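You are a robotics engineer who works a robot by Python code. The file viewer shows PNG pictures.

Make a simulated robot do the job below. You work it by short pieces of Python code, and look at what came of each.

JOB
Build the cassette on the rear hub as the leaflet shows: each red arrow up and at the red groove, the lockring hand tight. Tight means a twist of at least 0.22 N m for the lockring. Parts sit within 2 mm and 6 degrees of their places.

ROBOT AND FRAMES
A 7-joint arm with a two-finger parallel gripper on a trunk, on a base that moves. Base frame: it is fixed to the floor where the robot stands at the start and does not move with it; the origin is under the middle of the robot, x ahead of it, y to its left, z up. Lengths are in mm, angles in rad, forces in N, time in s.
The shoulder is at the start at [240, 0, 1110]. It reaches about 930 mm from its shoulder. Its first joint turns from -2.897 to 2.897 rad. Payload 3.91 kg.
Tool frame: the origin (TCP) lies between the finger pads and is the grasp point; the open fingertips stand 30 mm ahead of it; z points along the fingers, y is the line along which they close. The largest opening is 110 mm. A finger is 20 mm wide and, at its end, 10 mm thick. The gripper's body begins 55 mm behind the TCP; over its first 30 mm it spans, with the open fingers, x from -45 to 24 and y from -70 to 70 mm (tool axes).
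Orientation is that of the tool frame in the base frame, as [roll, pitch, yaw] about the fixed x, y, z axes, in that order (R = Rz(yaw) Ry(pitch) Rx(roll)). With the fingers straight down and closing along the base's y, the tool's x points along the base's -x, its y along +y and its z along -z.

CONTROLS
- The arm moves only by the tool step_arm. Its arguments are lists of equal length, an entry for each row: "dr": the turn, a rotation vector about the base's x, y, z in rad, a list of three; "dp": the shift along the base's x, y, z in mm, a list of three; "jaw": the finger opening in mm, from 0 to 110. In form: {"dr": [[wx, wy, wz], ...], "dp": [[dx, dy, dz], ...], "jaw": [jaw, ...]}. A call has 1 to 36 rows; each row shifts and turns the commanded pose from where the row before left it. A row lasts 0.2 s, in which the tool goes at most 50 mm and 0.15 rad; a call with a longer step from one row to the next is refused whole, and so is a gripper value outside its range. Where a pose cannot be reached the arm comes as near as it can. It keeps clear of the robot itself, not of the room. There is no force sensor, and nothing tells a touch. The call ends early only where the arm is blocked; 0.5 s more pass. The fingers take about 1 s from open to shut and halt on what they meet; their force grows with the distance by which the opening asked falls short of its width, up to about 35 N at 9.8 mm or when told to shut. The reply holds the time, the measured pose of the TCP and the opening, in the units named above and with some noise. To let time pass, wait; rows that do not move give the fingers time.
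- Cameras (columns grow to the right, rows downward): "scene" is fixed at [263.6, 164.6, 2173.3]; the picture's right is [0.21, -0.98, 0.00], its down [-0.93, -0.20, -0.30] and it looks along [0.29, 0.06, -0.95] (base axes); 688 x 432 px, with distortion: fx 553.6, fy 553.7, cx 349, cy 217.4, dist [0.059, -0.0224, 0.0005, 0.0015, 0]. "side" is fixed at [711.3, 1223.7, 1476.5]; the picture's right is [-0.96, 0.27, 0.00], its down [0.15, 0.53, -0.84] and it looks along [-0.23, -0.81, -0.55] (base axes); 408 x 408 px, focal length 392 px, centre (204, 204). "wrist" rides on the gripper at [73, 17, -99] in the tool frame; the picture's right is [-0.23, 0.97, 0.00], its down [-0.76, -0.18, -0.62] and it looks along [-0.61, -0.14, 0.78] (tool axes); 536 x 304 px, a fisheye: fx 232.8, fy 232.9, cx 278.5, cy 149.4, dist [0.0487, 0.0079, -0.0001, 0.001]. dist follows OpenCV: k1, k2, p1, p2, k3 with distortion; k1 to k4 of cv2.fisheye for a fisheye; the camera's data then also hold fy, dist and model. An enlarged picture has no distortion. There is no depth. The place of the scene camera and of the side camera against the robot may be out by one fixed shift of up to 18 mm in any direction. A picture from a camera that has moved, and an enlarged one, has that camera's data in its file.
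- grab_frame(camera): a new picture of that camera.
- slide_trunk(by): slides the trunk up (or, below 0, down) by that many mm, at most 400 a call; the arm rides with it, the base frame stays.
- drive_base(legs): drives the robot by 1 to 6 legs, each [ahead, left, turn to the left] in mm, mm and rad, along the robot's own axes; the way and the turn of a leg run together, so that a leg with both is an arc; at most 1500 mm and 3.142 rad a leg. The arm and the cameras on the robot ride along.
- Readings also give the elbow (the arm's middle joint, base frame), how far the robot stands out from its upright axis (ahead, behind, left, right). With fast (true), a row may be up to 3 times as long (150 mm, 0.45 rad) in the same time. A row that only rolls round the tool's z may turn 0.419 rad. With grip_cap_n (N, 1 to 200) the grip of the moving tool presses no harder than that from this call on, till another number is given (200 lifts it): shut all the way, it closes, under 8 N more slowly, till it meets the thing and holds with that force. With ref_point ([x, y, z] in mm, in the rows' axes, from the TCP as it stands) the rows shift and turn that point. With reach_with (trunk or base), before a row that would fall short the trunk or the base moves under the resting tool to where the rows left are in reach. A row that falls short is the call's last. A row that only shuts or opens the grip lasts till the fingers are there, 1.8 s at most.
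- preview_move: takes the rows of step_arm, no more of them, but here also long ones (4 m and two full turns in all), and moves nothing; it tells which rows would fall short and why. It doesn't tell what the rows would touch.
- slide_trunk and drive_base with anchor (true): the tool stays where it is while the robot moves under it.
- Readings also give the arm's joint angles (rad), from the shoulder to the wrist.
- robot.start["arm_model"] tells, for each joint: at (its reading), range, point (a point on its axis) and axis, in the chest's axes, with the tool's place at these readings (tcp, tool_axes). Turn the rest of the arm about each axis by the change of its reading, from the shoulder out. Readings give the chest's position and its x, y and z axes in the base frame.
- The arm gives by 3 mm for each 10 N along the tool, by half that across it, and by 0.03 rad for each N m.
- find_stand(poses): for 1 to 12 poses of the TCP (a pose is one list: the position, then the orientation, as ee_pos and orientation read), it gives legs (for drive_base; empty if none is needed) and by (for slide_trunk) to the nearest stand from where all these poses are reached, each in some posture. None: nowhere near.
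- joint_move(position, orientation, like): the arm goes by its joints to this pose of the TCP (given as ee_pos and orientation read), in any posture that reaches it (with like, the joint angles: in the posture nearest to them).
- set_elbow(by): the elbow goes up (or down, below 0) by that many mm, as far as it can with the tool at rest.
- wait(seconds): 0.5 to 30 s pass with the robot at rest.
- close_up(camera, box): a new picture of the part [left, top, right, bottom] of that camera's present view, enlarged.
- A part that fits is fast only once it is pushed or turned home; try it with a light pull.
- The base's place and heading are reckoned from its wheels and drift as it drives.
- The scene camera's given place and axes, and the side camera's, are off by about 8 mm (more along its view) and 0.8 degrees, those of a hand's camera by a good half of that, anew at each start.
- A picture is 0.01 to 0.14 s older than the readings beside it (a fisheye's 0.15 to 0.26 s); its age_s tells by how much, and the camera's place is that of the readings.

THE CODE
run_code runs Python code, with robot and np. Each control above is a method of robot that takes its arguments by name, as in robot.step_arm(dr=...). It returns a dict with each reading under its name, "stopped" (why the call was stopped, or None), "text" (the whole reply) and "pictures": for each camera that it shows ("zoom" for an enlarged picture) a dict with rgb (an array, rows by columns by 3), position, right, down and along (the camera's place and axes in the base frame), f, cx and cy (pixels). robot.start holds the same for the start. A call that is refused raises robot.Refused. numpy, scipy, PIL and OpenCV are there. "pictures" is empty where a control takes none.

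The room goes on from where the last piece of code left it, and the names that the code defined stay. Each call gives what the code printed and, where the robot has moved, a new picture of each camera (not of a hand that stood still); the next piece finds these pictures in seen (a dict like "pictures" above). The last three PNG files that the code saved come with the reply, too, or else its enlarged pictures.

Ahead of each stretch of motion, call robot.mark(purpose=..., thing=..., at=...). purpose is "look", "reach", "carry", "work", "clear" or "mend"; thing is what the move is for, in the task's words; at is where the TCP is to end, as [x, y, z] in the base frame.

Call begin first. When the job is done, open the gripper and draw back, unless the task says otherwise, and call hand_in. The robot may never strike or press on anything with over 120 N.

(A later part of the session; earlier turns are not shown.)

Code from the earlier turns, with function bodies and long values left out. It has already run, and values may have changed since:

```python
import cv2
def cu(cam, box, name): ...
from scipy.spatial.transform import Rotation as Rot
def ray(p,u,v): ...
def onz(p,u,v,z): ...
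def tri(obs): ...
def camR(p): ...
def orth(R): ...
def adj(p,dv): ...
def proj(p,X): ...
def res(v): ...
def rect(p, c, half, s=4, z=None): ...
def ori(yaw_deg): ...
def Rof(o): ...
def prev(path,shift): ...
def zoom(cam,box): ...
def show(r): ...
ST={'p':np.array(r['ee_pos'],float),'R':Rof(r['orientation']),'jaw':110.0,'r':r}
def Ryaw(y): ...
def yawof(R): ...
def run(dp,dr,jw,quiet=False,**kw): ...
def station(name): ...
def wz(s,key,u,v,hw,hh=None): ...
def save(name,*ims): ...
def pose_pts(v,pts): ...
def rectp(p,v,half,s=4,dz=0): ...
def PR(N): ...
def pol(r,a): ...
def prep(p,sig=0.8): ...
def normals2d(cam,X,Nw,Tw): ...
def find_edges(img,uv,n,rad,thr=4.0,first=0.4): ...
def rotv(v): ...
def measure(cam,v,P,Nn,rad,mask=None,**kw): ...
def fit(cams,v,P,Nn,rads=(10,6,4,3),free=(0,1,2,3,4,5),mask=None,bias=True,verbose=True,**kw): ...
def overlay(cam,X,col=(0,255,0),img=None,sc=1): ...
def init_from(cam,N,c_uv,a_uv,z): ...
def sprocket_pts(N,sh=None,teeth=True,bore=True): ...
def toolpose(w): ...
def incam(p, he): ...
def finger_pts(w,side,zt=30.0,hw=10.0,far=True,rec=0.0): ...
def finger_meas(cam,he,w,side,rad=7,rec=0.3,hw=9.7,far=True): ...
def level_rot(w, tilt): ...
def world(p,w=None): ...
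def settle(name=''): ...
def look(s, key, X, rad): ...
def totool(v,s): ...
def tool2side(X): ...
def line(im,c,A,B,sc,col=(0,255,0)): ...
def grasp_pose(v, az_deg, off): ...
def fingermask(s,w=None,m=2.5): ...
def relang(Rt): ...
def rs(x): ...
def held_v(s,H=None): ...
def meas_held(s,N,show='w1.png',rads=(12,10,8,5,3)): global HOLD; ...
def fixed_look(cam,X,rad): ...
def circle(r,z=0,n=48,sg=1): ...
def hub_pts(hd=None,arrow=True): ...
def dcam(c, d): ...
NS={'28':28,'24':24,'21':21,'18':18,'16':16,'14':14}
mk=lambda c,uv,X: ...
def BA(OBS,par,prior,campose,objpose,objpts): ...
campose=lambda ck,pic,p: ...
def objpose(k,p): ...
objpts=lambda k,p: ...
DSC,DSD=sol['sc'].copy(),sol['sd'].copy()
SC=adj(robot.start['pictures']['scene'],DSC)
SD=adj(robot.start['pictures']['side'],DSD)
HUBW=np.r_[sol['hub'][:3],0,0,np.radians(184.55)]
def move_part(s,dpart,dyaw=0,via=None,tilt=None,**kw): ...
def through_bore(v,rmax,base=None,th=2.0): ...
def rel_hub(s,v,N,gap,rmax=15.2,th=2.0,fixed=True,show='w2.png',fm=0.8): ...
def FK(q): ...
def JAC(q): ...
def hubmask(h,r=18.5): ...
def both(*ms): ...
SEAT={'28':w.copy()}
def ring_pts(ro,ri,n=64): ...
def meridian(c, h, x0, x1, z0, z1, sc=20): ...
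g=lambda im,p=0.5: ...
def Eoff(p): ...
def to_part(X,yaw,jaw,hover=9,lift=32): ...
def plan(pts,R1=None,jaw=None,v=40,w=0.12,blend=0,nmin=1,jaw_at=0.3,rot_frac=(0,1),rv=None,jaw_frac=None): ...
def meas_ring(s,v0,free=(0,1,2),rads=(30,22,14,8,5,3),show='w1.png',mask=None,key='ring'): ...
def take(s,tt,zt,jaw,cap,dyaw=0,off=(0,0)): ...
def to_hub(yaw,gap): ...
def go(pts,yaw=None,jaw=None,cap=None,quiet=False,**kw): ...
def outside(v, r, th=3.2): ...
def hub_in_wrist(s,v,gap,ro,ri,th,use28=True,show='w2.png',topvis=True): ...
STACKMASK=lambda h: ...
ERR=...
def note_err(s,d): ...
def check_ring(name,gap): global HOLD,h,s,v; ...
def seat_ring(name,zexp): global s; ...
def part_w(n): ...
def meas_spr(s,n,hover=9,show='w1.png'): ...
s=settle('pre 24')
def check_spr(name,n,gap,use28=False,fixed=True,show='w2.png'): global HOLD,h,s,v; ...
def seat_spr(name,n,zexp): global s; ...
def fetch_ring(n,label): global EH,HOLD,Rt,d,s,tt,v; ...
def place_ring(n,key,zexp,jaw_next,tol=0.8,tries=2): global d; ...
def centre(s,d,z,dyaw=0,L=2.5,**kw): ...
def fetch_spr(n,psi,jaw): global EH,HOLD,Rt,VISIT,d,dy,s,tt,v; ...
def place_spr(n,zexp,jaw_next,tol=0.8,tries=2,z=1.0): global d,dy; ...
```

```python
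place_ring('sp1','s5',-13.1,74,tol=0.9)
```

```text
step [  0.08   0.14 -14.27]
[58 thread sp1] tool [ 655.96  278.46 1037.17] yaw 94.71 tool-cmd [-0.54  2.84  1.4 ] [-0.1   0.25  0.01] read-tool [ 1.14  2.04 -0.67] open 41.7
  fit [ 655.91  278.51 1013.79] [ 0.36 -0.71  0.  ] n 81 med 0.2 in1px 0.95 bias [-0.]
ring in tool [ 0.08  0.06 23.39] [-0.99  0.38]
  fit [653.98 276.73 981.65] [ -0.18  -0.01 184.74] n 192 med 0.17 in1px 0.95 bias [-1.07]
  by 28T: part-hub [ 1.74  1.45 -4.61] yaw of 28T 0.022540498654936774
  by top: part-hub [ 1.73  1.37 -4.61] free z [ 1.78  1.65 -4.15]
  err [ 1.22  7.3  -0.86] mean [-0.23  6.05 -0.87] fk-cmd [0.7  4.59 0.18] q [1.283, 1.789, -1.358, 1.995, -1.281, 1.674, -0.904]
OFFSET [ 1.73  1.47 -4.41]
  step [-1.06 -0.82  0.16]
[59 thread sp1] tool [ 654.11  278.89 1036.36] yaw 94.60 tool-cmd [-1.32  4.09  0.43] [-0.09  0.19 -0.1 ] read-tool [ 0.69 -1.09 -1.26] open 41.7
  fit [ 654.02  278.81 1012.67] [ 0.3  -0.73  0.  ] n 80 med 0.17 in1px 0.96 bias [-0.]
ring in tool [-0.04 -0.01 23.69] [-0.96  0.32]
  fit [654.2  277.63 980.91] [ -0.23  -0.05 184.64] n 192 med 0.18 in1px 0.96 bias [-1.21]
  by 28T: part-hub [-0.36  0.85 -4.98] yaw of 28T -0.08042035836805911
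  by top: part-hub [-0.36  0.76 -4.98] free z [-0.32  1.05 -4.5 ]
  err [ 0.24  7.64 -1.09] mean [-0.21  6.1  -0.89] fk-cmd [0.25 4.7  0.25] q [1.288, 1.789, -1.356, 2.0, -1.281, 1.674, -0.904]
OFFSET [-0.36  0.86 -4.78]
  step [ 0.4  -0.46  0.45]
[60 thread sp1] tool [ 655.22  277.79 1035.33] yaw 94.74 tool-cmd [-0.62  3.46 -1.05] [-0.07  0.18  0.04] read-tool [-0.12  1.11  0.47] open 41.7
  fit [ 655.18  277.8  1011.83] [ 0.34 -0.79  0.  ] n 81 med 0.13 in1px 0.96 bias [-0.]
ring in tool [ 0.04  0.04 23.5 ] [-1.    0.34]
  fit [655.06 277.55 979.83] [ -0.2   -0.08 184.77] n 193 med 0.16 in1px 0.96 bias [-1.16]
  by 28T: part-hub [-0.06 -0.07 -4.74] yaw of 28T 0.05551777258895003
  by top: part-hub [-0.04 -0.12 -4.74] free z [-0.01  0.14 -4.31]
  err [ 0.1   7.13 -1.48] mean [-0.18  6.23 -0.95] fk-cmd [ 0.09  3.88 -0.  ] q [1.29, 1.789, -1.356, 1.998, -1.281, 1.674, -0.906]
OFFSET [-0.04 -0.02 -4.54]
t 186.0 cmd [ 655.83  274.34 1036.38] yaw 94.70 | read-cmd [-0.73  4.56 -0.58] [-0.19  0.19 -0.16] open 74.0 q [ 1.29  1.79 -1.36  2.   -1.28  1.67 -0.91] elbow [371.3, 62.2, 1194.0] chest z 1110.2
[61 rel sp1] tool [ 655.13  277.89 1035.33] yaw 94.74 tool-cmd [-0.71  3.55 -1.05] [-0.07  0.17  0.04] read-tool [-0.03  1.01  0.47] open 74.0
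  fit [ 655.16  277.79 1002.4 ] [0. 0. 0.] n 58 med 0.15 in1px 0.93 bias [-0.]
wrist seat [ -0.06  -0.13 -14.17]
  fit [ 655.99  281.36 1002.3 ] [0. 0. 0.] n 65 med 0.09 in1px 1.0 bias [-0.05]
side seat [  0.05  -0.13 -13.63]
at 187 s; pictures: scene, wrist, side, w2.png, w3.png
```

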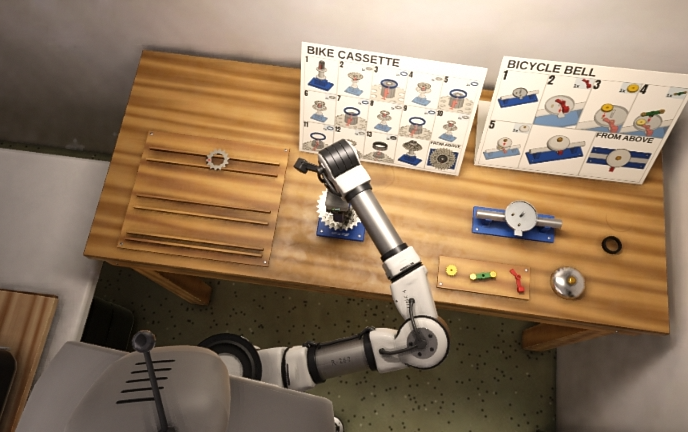

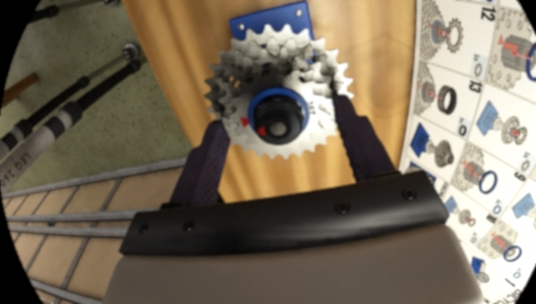

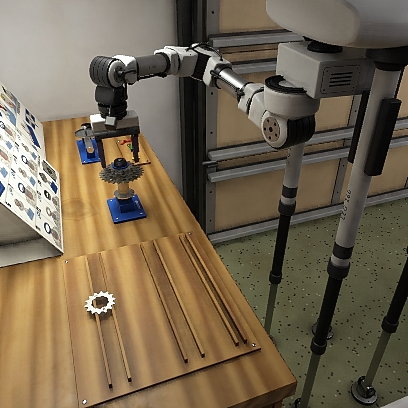

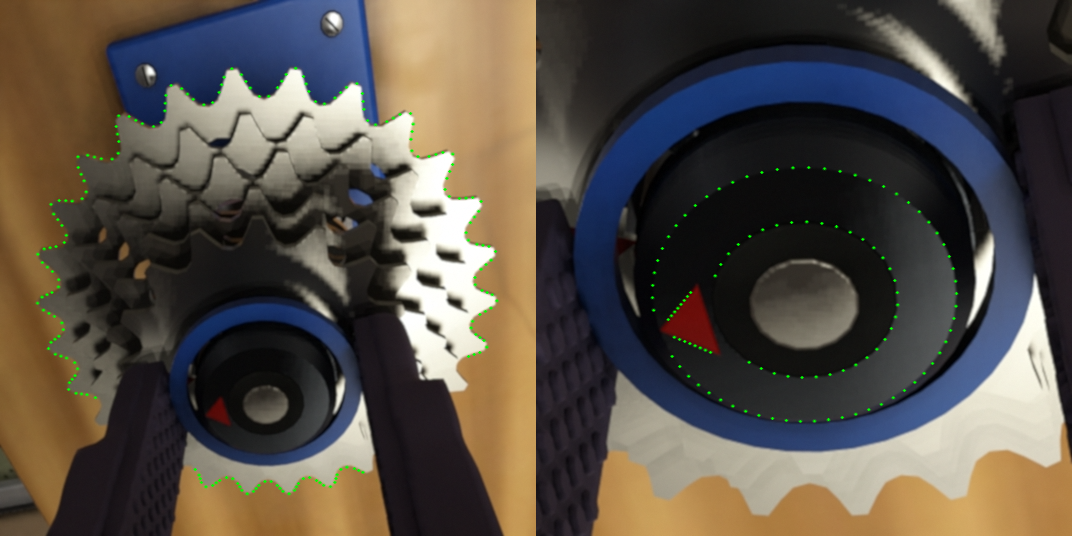

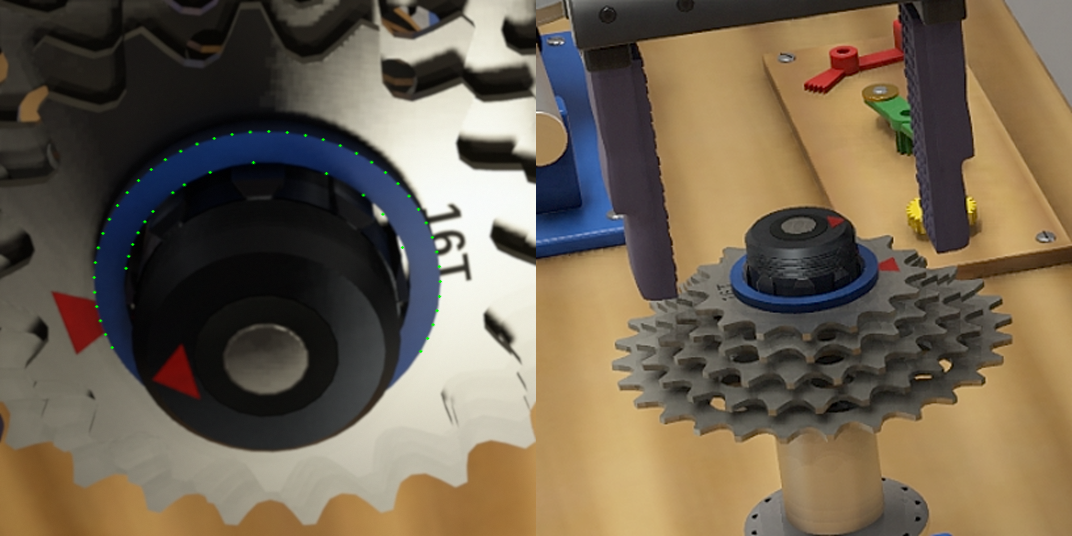

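```python
fetch_spr('14',81.6,74)
```

```text
t 190.0 cmd [747.94 627.13 919.09] yaw 81.60 | read-cmd [-1.24  2.77  0.81] [-0.04  0.1  -0.35] open 74.0 q [ 0.32  1.74 -1.71  1.56 -1.4   1.44 -0.21] elbow [587.5, 304.4, 1163.3] chest z 1110.2
[62 pre 14] tool [747.2  630.55 919.16] yaw 81.36 tool-cmd [-0.73  3.43  0.07] [-0.16 -0.08 -0.24] read-tool [-0.5  -0.55  0.64] open 74.0
  fit [747.11 628.59 880.08] [ -0.07  -0.06 107.38] n 199 med 0.28 in1px 1.0 bias [-0.52]
in tool [-1.86  0.14 39.09] [ 0.03  0.08 26.02]
t 192.9 cmd [747.81 625.23 903.51] yaw 81.60 | read-cmd [-0.91  2.17 -1.01] [-0.04  0.1  -0.35] open 59.6 q [ 0.32  1.72 -1.73  1.57 -1.42  1.42 -0.2 ] elbow [591.5, 305.6, 1157.3] chest z 1110.2
t 196.5 cmd [ 656.11  275.26 1048.08] yaw 158.58 | read-cmd [-0.51  1.64 -1.58] [ 0.17  0.18 -0.27] open 59.6 q [ 1.28  1.75 -1.31  1.98 -1.29  1.73 -2.01] elbow [373.8, 60.9, 1182.8] chest z 1111.4
[63 hub 14] tool [ 655.7   277.27 1047.13] yaw 158.18 tool-cmd [-0.41  2.   -0.95] [ 0.18  0.12 -0.4 ] read-tool [-0.1  -0.17 -0.33] open 59.6
  fit [ 654.97  277.68 1024.23] [ -0.02   0.24 184.21] n 164 med 0.31 in1px 0.91 bias [-0.72]
held in tool [ 0.77  0.07 22.91] [ 0.23  0.04 26.03]
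  fit [ 654.75  278.1  1016.09] [  0.     0.   184.55] n 65 med 0.24 in1px 0.91 bias [-0.]
  fit [ 656.42  281.08 1024.02] [ -0.02   0.24 184.29] n 39 med 0.14 in1px 0.95 bias [-0.17]
wrist alone [ 0.22 -0.42  8.14] | wrist at side height [ 0.25 -0.44  8.08] | side [ 0.48 -0.44  8.07] | yaw -0.34228561961188575 -0.2624021192031023 tilt [-0.02  0.24]
  err [ 0.92  5.37 -1.17] mean [-0.07  6.16 -1.03] fk-cmd [0.87 4.06 0.01] q [1.276, 1.751, -1.307, 1.984, -1.293, 1.733, -2.011]
OFFSET [ 0.37 -0.44  8.07] yaw -0.302343869407494
at 197 s; pictures: scene, wrist, side, w1.png, w2.png
```

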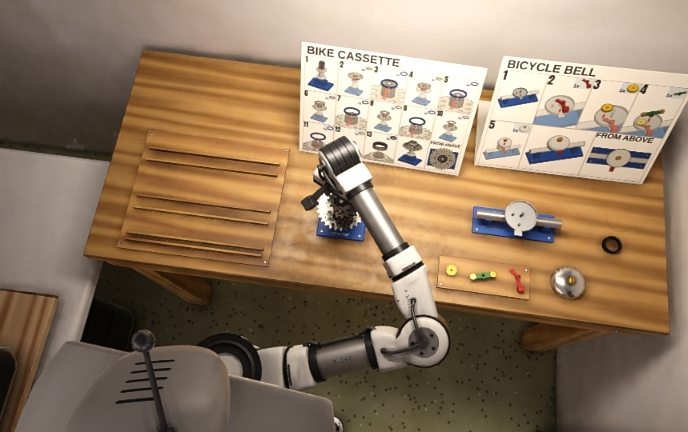

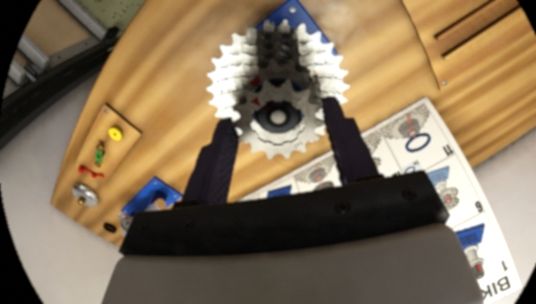

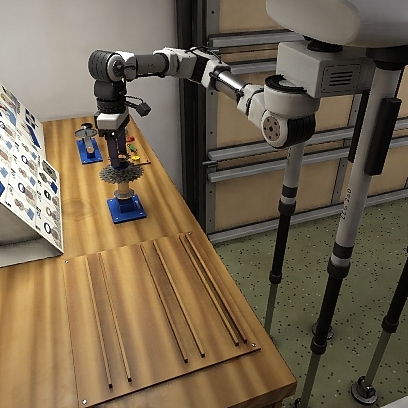

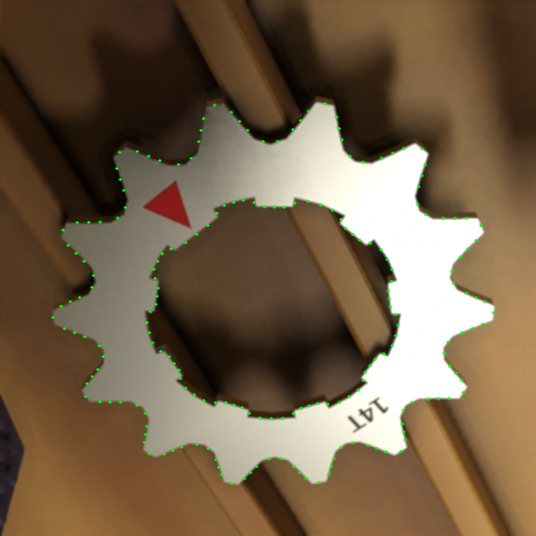

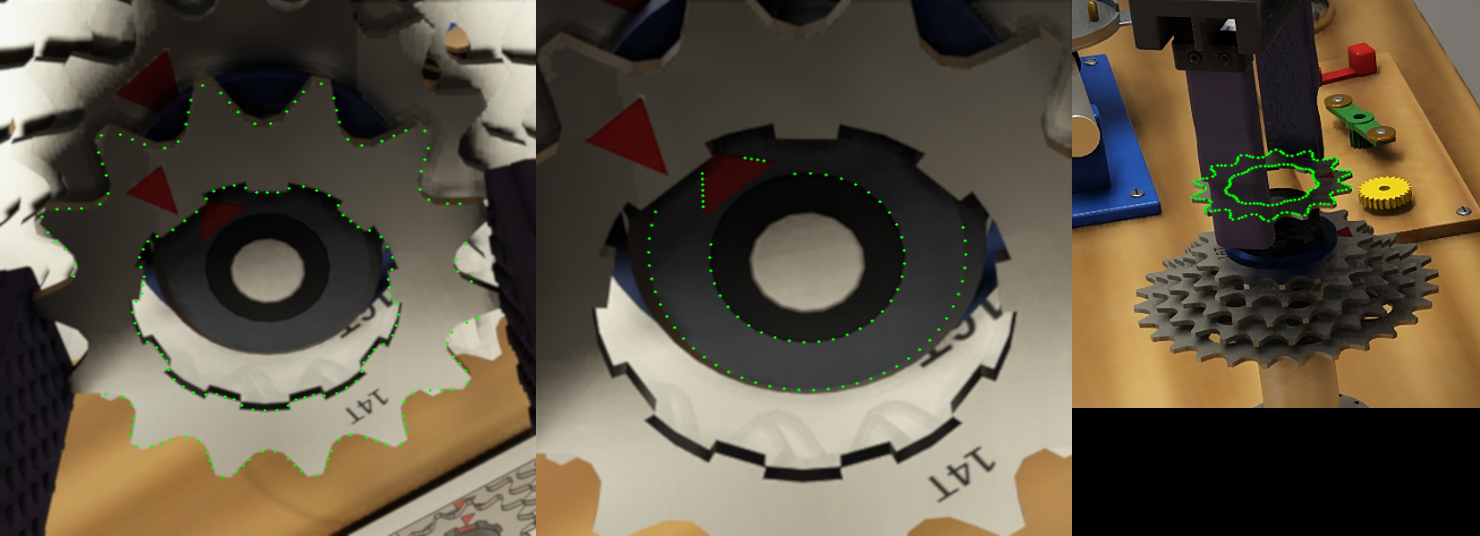

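```python
place_spr('14',-11.4,70,tol=0.9)
```

```text
step [-0.02  0.35 -7.06]
[64 on 14] tool [ 656.29  279.91 1039.78] yaw 158.86 tool-cmd [ 0.2   4.3  -1.24] [ 0.24  0.13 -0.03] read-tool [-1.19 -1.51  0.22] open 59.6
  fit [ 655.61  280.28 1016.65] [ -0.03   0.29 184.88] n 152 med 0.3 in1px 0.92 bias [-0.64]
held in tool [ 0.68  0.03 23.13] [ 0.32  0.05 26.02]
  fit [ 655.63  279.14 1016.11] [  0.     0.   184.55] n 102 med 0.27 in1px 0.9 bias [-0.]
  fit [ 656.1   282.64 1016.42] [ -0.03   0.29 184.92] n 39 med 0.16 in1px 0.92 bias [-0.23]
wrist alone [-0.02  1.14  0.53] | wrist at side height [0.01 1.12 0.48] | side [0.16 1.12 0.48] | yaw 0.33045807005174765 0.36592205351132634 tilt [-0.03  0.29]
  err [ 0.61  6.64 -1.48] mean [-0.07  6.25 -1.05] fk-cmd [ 0.7   5.17 -0.71] q [1.276, 1.74, -1.319, 1.995, -1.307, 1.723, -2.012]
OFFSET [0.09 1.12 0.48] yaw 0.348190061781537
  step [-0.03 -0.83  0.45]
[65 on 14] tool [ 655.34  278.39 1040.52] yaw 158.82 tool-cmd [-0.72  3.61 -0.94] [ 0.2   0.03 -0.06] read-tool [ 0.56 -0.59  0.08] open 59.6
  fit [ 654.65  278.84 1017.67] [  0.01   0.13 184.85] n 148 med 0.32 in1px 0.92 bias [-0.64]
held in tool [ 0.77  0.1  22.86] [ 0.21  0.03 26.03]
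  fit [ 655.65  277.9  1017.01] [  0.     0.   184.55] n 104 med 0.27 in1px 0.95 bias [-0.]
  fit [ 655.14  282.44 1016.42] [  0.01   0.13 184.92] n 38 med 0.1 in1px 0.92 bias [-0.17]
wrist alone [-0.99  0.94  0.66] | wrist at side height [-0.9   0.87  0.46] | side [-0.81  0.87  0.45] | yaw 0.29593781803654906 0.3640718852759903 tilt [0.01 0.13]
  err [-0.29  7.14 -2.22] mean [-0.08  6.37 -1.07] fk-cmd [-0.4   5.59 -1.42] q [1.279, 1.74, -1.319, 1.998, -1.306, 1.723, -2.012]
OFFSET [-0.85  0.87  0.45] yaw 0.3300048516562697
  step [ 0.63 -0.46  0.24]
[66 on 14] tool [ 653.72  278.23 1039.65] yaw 158.80 tool-cmd [-2.97  3.92 -2.06] [ 0.29  0.03 -0.08] read-tool [ 2.08 -0.43  1.25] open 59.6
  fit [ 653.07  278.63 1016.57] [  0.06   0.2  184.81] n 157 med 0.3 in1px 0.92 bias [-0.63]
held in tool [ 0.69  0.03 23.09] [ 0.28  0.08 26.01]
  fit [ 653.94  277.82 1015.35] [  0.     0.   184.55] n 104 med 0.28 in1px 0.9 bias [-0.]
  fit [ 655.15  282.31 1017.26] [  0.06   0.2  184.83] n 41 med 0.1 in1px 0.95 bias [-0.12]
wrist alone [-0.87  0.81  1.21] | wrist at side height [-0.93  0.85  1.35] | side [-0.79  0.85  1.35] | yaw 0.2631418429846235 0.27761237203787914 tilt [0.06 0.2 ]
  err [-0.97  7.64 -1.34] mean [-0.07  6.64 -1.11] fk-cmd [-1.01  6.34 -0.76] q [1.278, 1.742, -1.318, 1.997, -1.304, 1.724, -2.012]
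OFFSET [-0.86  0.85  1.35] yaw 0.2703771075112513
not centred
at 200 s; pictures: scene, wrist, side, w2.png
```

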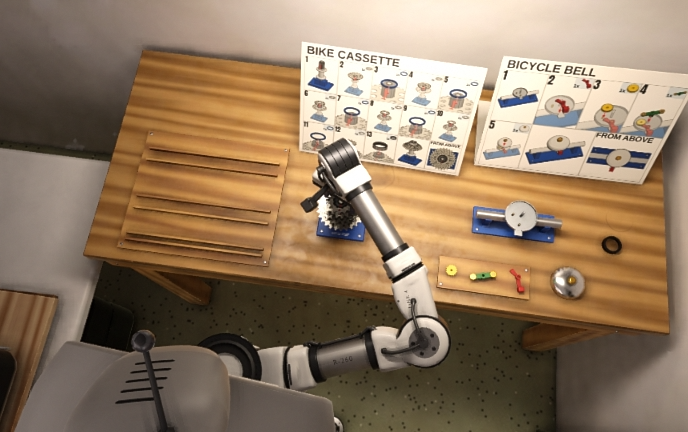

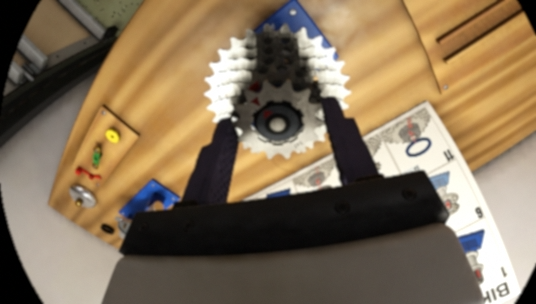

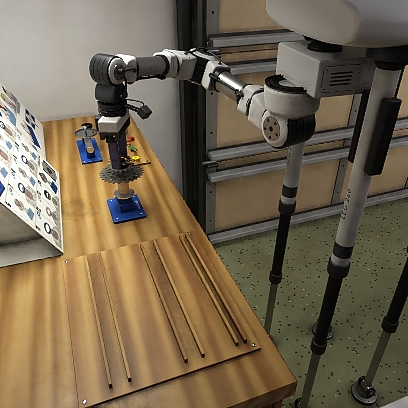

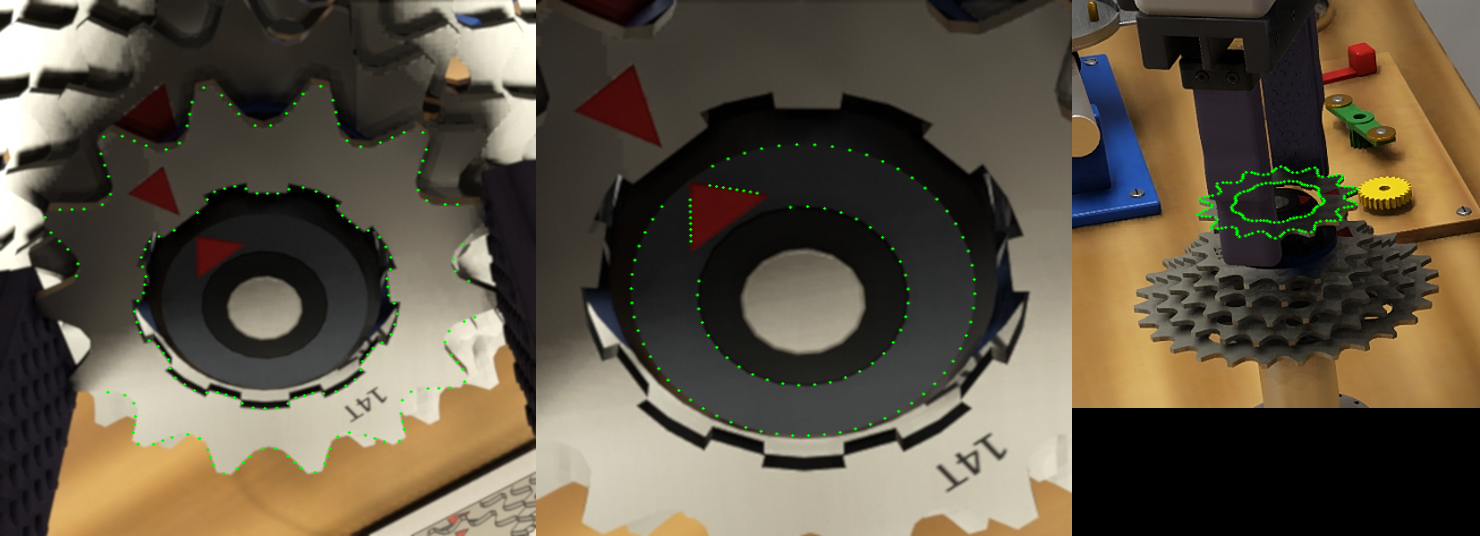

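```python
move_part(s,[0.65,-0.7,-0.3],0,v=3,quiet=True); d,dy=check_spr('on 14','14',1.0)
if np.hypot(*d[:2])<0.9:
    run([[0,0,0]],[[0,0,0]],[70]); SEAT['14']=seat_spr('rel 14','14',-11.4)
```

```text
[67 on 14] tool [ 656.42  278.04 1040.09] yaw 158.80 tool-cmd [-0.93  4.43 -1.32] [ 0.18 -0.02 -0.08] read-tool [-0.12 -0.84  1.01] open 59.6
  fit [ 655.76  278.48 1017.22] [ -0.07   0.05 184.83] n 154 med 0.32 in1px 0.95 bias [-0.63]
held in tool [ 0.75  0.1  22.87] [ 0.26 -0.02 26.03]
  fit [ 655.35  278.69 1015.71] [  0.     0.   184.55] n 99 med 0.26 in1px 0.94 bias [-0.]
  fit [ 656.45  281.29 1017.25] [ -0.07   0.05 184.89] n 39 med 0.12 in1px 0.92 bias [-0.24]
wrist alone [ 0.41 -0.21  1.51] | wrist at side height [ 0.52 -0.28  1.28] | side [ 0.51 -0.28  1.28] | yaw 0.27677873657540886 0.3390810170426448 tilt [-0.07  0.05]
  err [-0.24  7.16 -1.33] mean [ 0.04  6.77 -1.18] fk-cmd [-0.05  5.39  0.06] q [1.278, 1.742, -1.318, 1.991, -1.306, 1.724, -2.016]
OFFSET [ 0.51 -0.28  1.28] yaw 0.30792987680902684
t 202.0 cmd [ 657.35  273.62 1041.41] yaw 158.88 | read-cmd [-1.05  3.58 -0.31] [ 0.18  0.05 -0.18] open 70.4 q [ 1.28  1.74 -1.32  1.99 -1.31  1.72 -2.02] elbow [373.8, 59.2, 1184.5] chest z 1111.4
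[68 rel 14] tool [ 656.42  278.05 1040.09] yaw 158.81 tool-cmd [-0.93  4.44 -1.32] [ 0.19 -0.02 -0.08] read-tool [-0.12 -0.85  1.01] open 70.4
  fit [ 654.99  279.05 1005.5 ] [ -0.02  -0.24 184.83] n 103 med 0.26 in1px 0.85 bias [-1.52]
wrist seat [ -0.26   0.29 -10.44] yaw 0.2844700162806982 tilt [-0.02 -0.24]
  fit [ 656.19  281.79 1004.58] [ -0.02  -0.24 184.77] n 44 med 0.18 in1px 0.89 bias [-0.29]
side seat [  0.26   0.29 -11.35] 0.21525526579458085
at 203 s; pictures: scene, wrist, side, w2.png, w3.png
```

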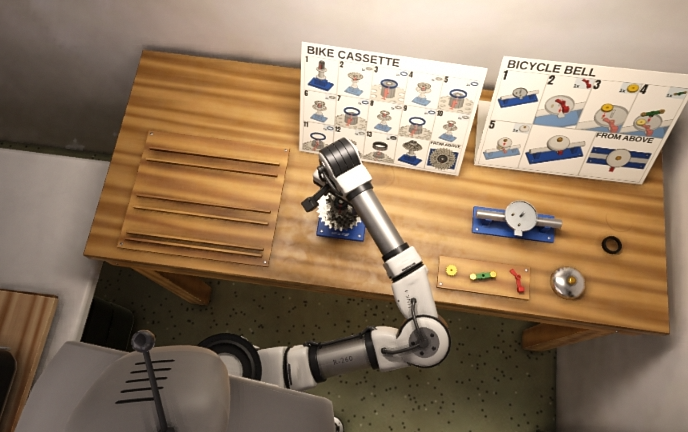

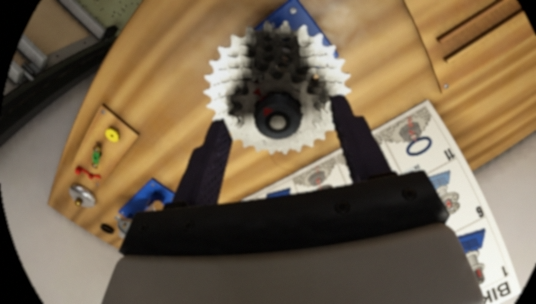

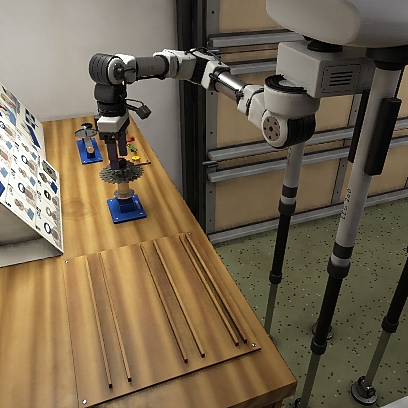

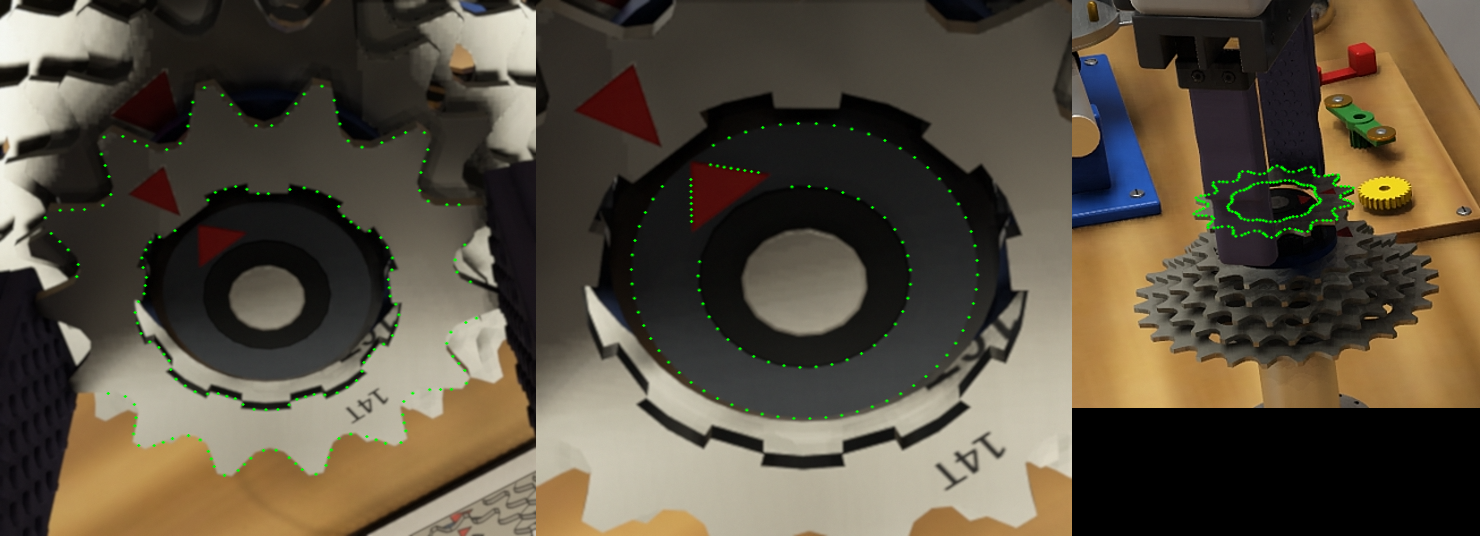

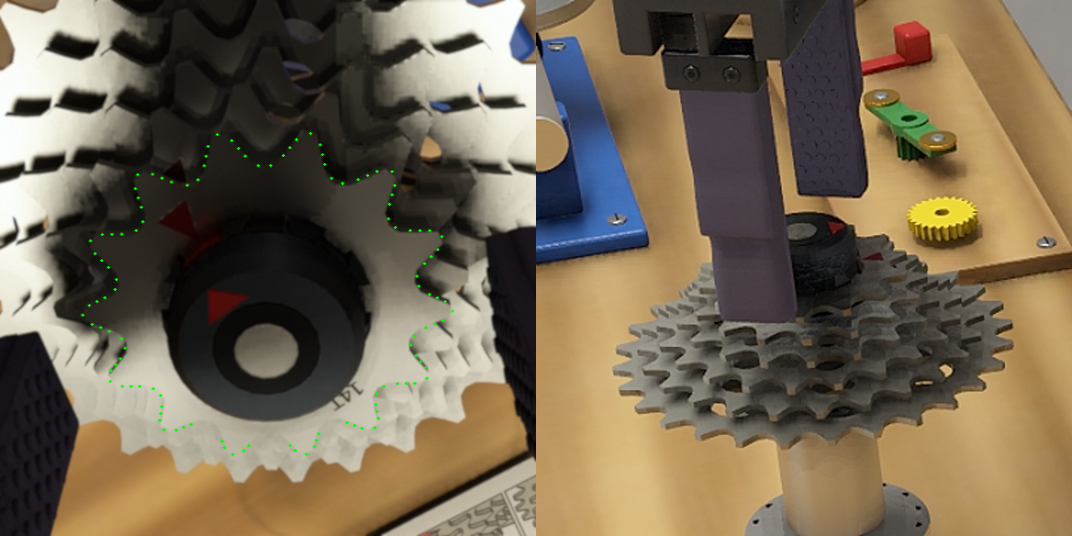

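```python
for uv in [(215,243),(300,220),(408,191)]: print('door foot (side)',onz(SD,*uv,0))
for uv in [(557,360),(553,425)]: print('wall foot (scene)',onz(SC,*uv,0))
# table height from the corner and the vise
print('corner',tri([(SC,84,257),(SD,297,381)]))
zl=zoom('scene',[611.5-26,245-16.4,611.5+26,245+16.4]); prep(zl); c=adj(zl,DSC)
X=onz(SC,611.5,245,871); print(X)
save('w1.png',g(rectp(c,np.r_[X,0,0,0],32,14),0.45))
sl=zoom('side',[60,105,140,165]); save('w2.png',cv2.resize(g(sl['rgb'],0.7),None,fx=2,fy=2)); print(proj(adj(sl,DSD),X)*2)
b=zoom('scene',[365,135,400,162]); save('w3.png',b)
```

```text
door foot (side) [ 125.29 -523.51    0.  ]
door foot (side) [-475.47 -595.86    0.  ]
door foot (side) [-1401.86  -705.05     0.  ]
wall foot (scene) [ 558.31 -558.17    0.  ]
wall foot (scene) [ 325.68 -564.54    0.  ]
corner (array([436.58, 882.1 , 855.38]), [np.float64(1.4624511354646725), np.float64(1.4624511354646097)])
[ 734.81 -370.31  871.  ]
[[279.1  304.06]]
at 203 s; pictures: w1.png, w2.png, w3.png
```

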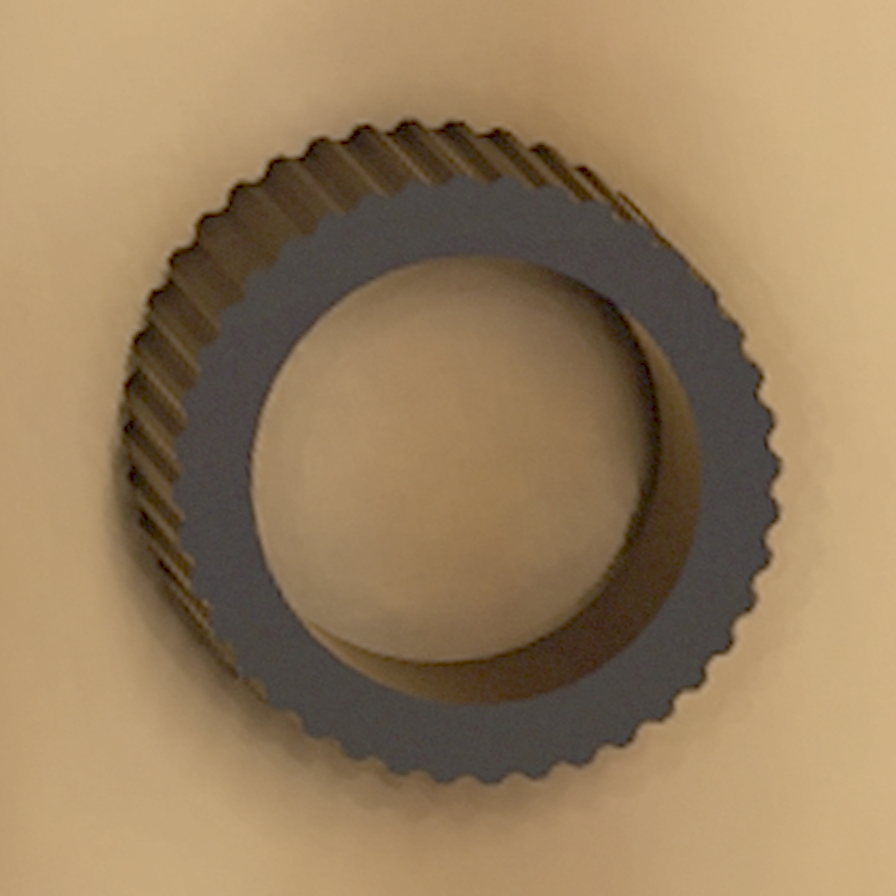

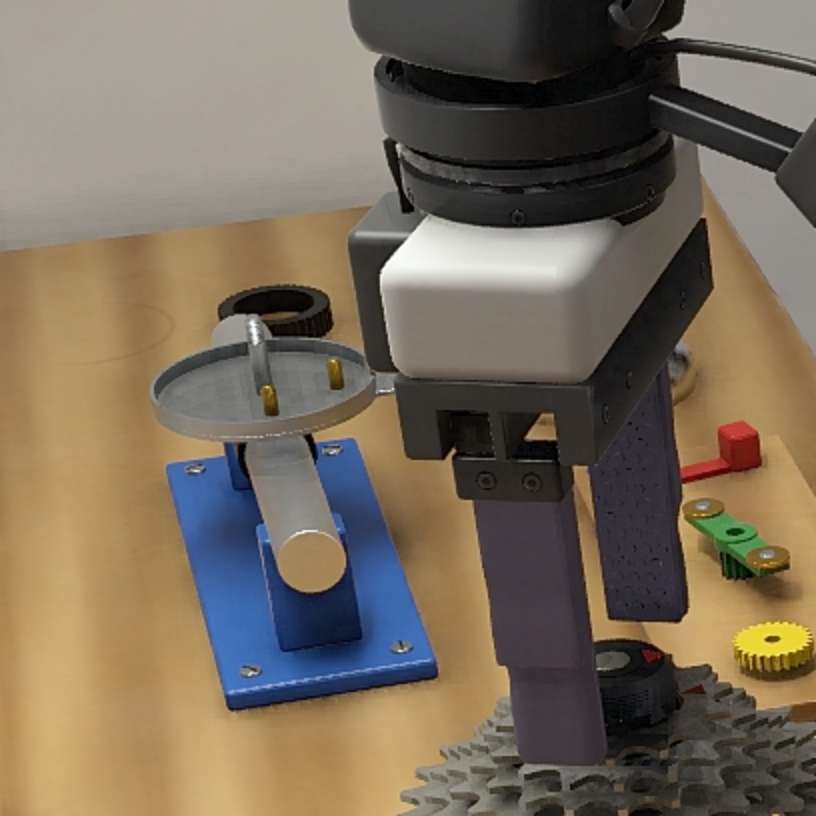

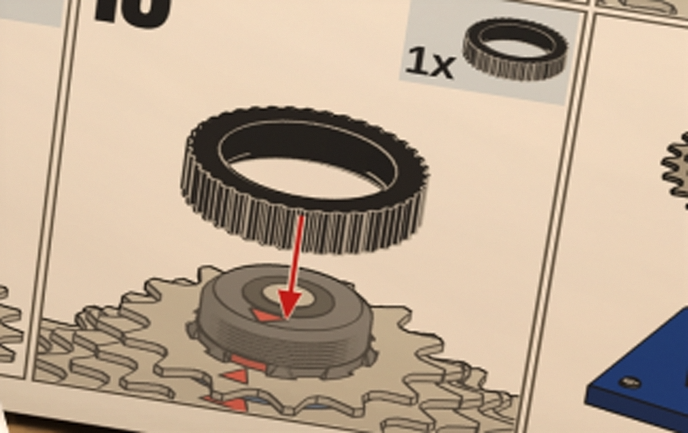

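```python
robot.mark(purpose='clear',thing='14T sprocket',at=[657,274,1085])
r=go(ST['p']+[0,0,45],v=25,quiet=True)
before=dict(r)
robot.mark(purpose='reach',thing='lockring',at=[737,-372,893])
r=robot.drive_base(legs=[[0,-360,0]]); show(r)
print(before['ee_pos'],before['chest position'],before['robot x, y, heading'],before['chest axes'],r['chest axes'],r['stands out'])
```

```text
stopped None t 206.8 pos [656.7, -95.2, 1084.3] ori [3.14, -0.002, 2.762] open 70.4 q [1.264, 1.796, -1.244, 1.93, -1.234, 1.784, -2.032] elbow [374.6, -301.6, 1203.3] chest [141.0, 20.2, 1110.8] base [-2.1, 22.0, -0.009]
[658.6, 275.7, 1086.0] [141.3, 388.5, 1111.4] [0.8, 384.7, -0.001] [[1.0, -0.0033, 0.0001], [0.0033, 1.0, 0.0], [-0.0001, 0.0, 1.0]] [[0.9999, -0.0119, 0.0], [0.0119, 0.9999, -0.0004], [0.0, 0.0004, 1.0]] [709.0, 340.0, 340.0, 392.0]
at 207 s; pictures: scene, wrist, side
```

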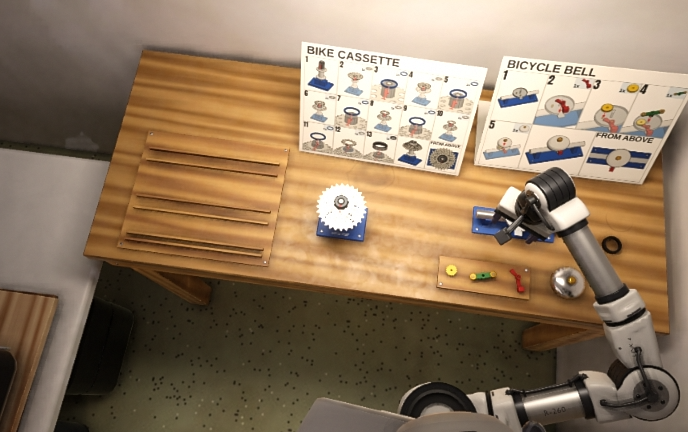

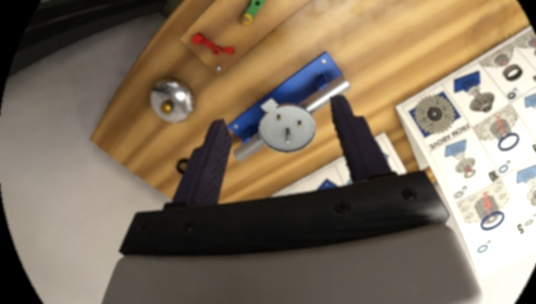

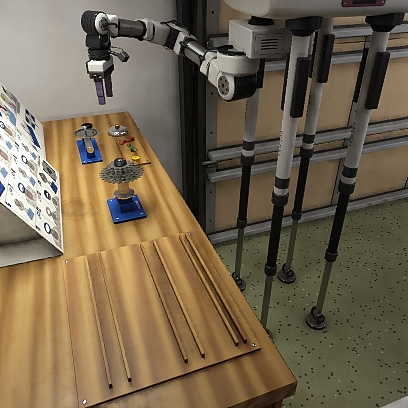

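```python
dchest=np.array(r['chest position'])-before['chest position']; dyaw_base=-0.0119+0.0033
ST['p']=np.array(r['ee_pos'],float); ST['R']=Rot.from_euler('z',dyaw_base)*ST['R']; ST['r']=r
def inspect(show='w1.png'):
    a=fixed_look('scene',HUBW[:3]-[0,0,20],66); b=fixed_look('side',HUBW[:3]-[0,0,20],66); cs=[adj(a,DSC),adj(b,DSD)]; ims=[cv2.resize(c['rgb'],None,fx=1.6,fy=1.6,interpolation=cv2.INTER_CUBIC) for c in cs]
    order=['28','24','21','18','16','14']
    for i,n in enumerate(order):
        zexp=-36.73+5.0*i; Pt=sprocket_pts(NS[n],bore=False); ms=[hubmask(HUBW+[0,0,1,0,0,0],22.5)]
        for j in range(i+1,6): ms.append(outside(HUBW+[0,0,-36.73+5*j,0,0,0],PR(NS[order[j]])+2.3,2.0))
        mk=both(*ms); w=fit(cs,HUBW+[0,0,zexp,0,0,0],*Pt,rads=(3,2.5,2),free=(0,1,2,5),mask=mk,verbose=False)
        print(n,w[:3]-HUBW[:3],'yaw %.2f'%np.degrees(w[5]-HUBW[5])); SEAT[n+'f']=w
    save(show,*ims); return cs
cs=inspect()
zl=fixed_look('scene',np.array([737,-372,866.]),30); zd=zoom('side',[75,115,99,139]); prep(zd); cl=[adj(zl,DSC),adj(zd,DSD)]
LI=circle(16.05,0,64,-1)
X=onz(SC,611.5,245,871)+[2.0,-2.2,0]
vl=fit(cl[:1],np.r_[X,0,0,0],*LI,rads=(6,4,3),free=(0,1),thr=1.5,first=0.3); 
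vl=fit(cl,vl,*LI,rads=(3,2),free=(0,1,2),thr=1.5,first=0.3)
save('w2.png',*[g(overlay(c,pose_pts(vl,LI[0])),0.6) for c in cl])
def preview(path):
    p=ST['p'].copy();R=ST['R'];dp=[];dr=[]
    for X,yw in path:
        X=np.array(X,float);Rn=Ryaw(yw); dp.append((X-p).tolist());dr.append((Rn*R.inv()).as_rotvec().tolist());p=X;R=Rn
    print(robot.preview_move(dp=dp,dr=dr,jaw=[60]*len(dp))['text'])
preview([((737,-372,1000),150),((737,-372,890),150),((737,-372,1060),150),((690,0,1080),200),((656,278,1070),245),((656,278,1035),245),((656,278,1035),145),((656,278,1035),45),((656,278,1035),-55)])
```

```text
28 [ -0.15  -0.41 -36.85] yaw 0.10
24 [  0.1    0.   -31.86] yaw -0.68
21 [  0.06   0.03 -26.77] yaw -0.50
18 [  0.     0.07 -21.8 ] yaw 0.23
16 [ -0.52  -0.1  -16.83] yaw 0.13
14 [  0.32  -0.12 -11.66] yaw 0.26
  fit [ 736.81 -372.83  871.  ] [0. 0. 0.] n 65 med 0.1 in1px 0.97 bias [-0.03]
  fit [ 737.12 -373.32  869.81] [0. 0. 0.] n 113 med 0.27 in1px 0.95 bias [-0.04  0.19]
every row is in reach
at 207 s; pictures: scene, wrist, side, w1.png, w2.png
```

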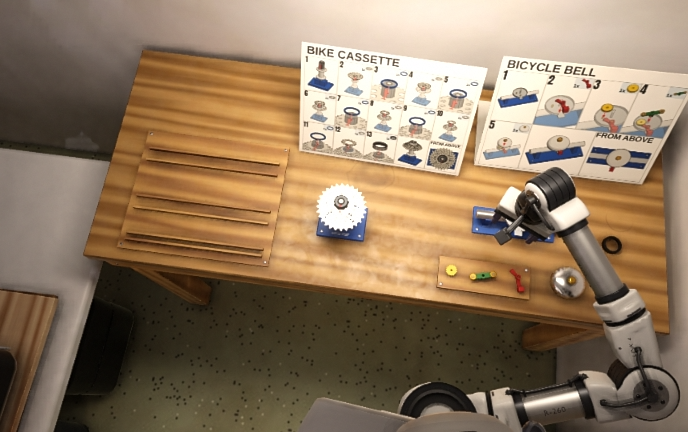

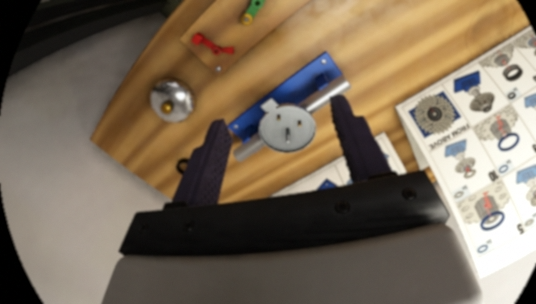

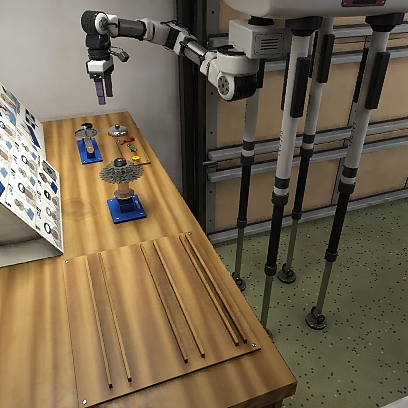

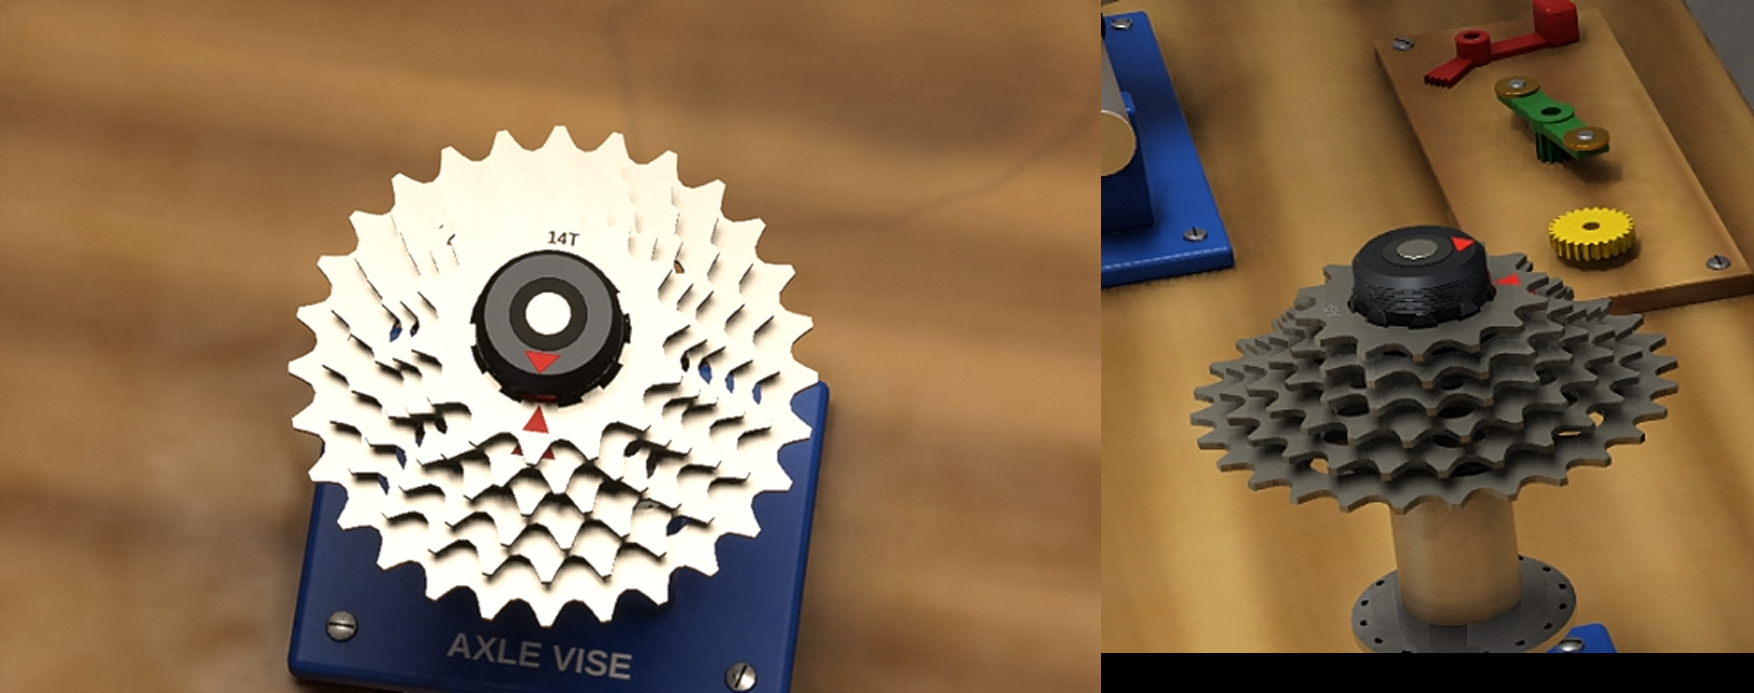

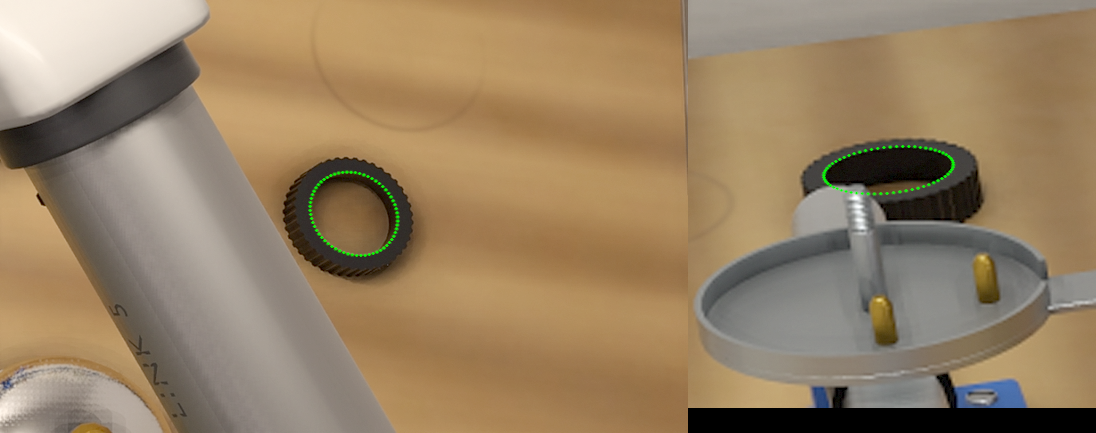

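```python
robot.mark(purpose='reach',thing='lockring',at=[737,-373,893])
r=go([[737,-378,1050],[737,-378,917]],yaw=150,jaw=62,v=40,blend=60)
s=settle('pre lock')
c=look(s,'lock',np.r_[s['tp'][:2],868],36); save('w1.png',g(c['rgb'],0.6))
```

```text
t 210.0 cmd [ 737. -378.  917.] yaw 150.00 | read-cmd [-1.1 -1.7  1.7] [ 0.21 -0.05 -0.11] open 62.1 q [ 1.26  1.59 -1.56  1.2  -1.55  1.59 -2.7 ] elbow [378.5, -313.6, 1115.4] chest z 1110.9
[69 pre lock] tool [ 734.34 -377.67  919.35] yaw 149.98 tool-cmd [-2.66  0.33  2.35] [ 0.25 -0.08 -0.02] read-tool [ 1.66 -2.03 -0.15] open 62.1
at 211 s; pictures: scene, wrist, side, w1.png
```

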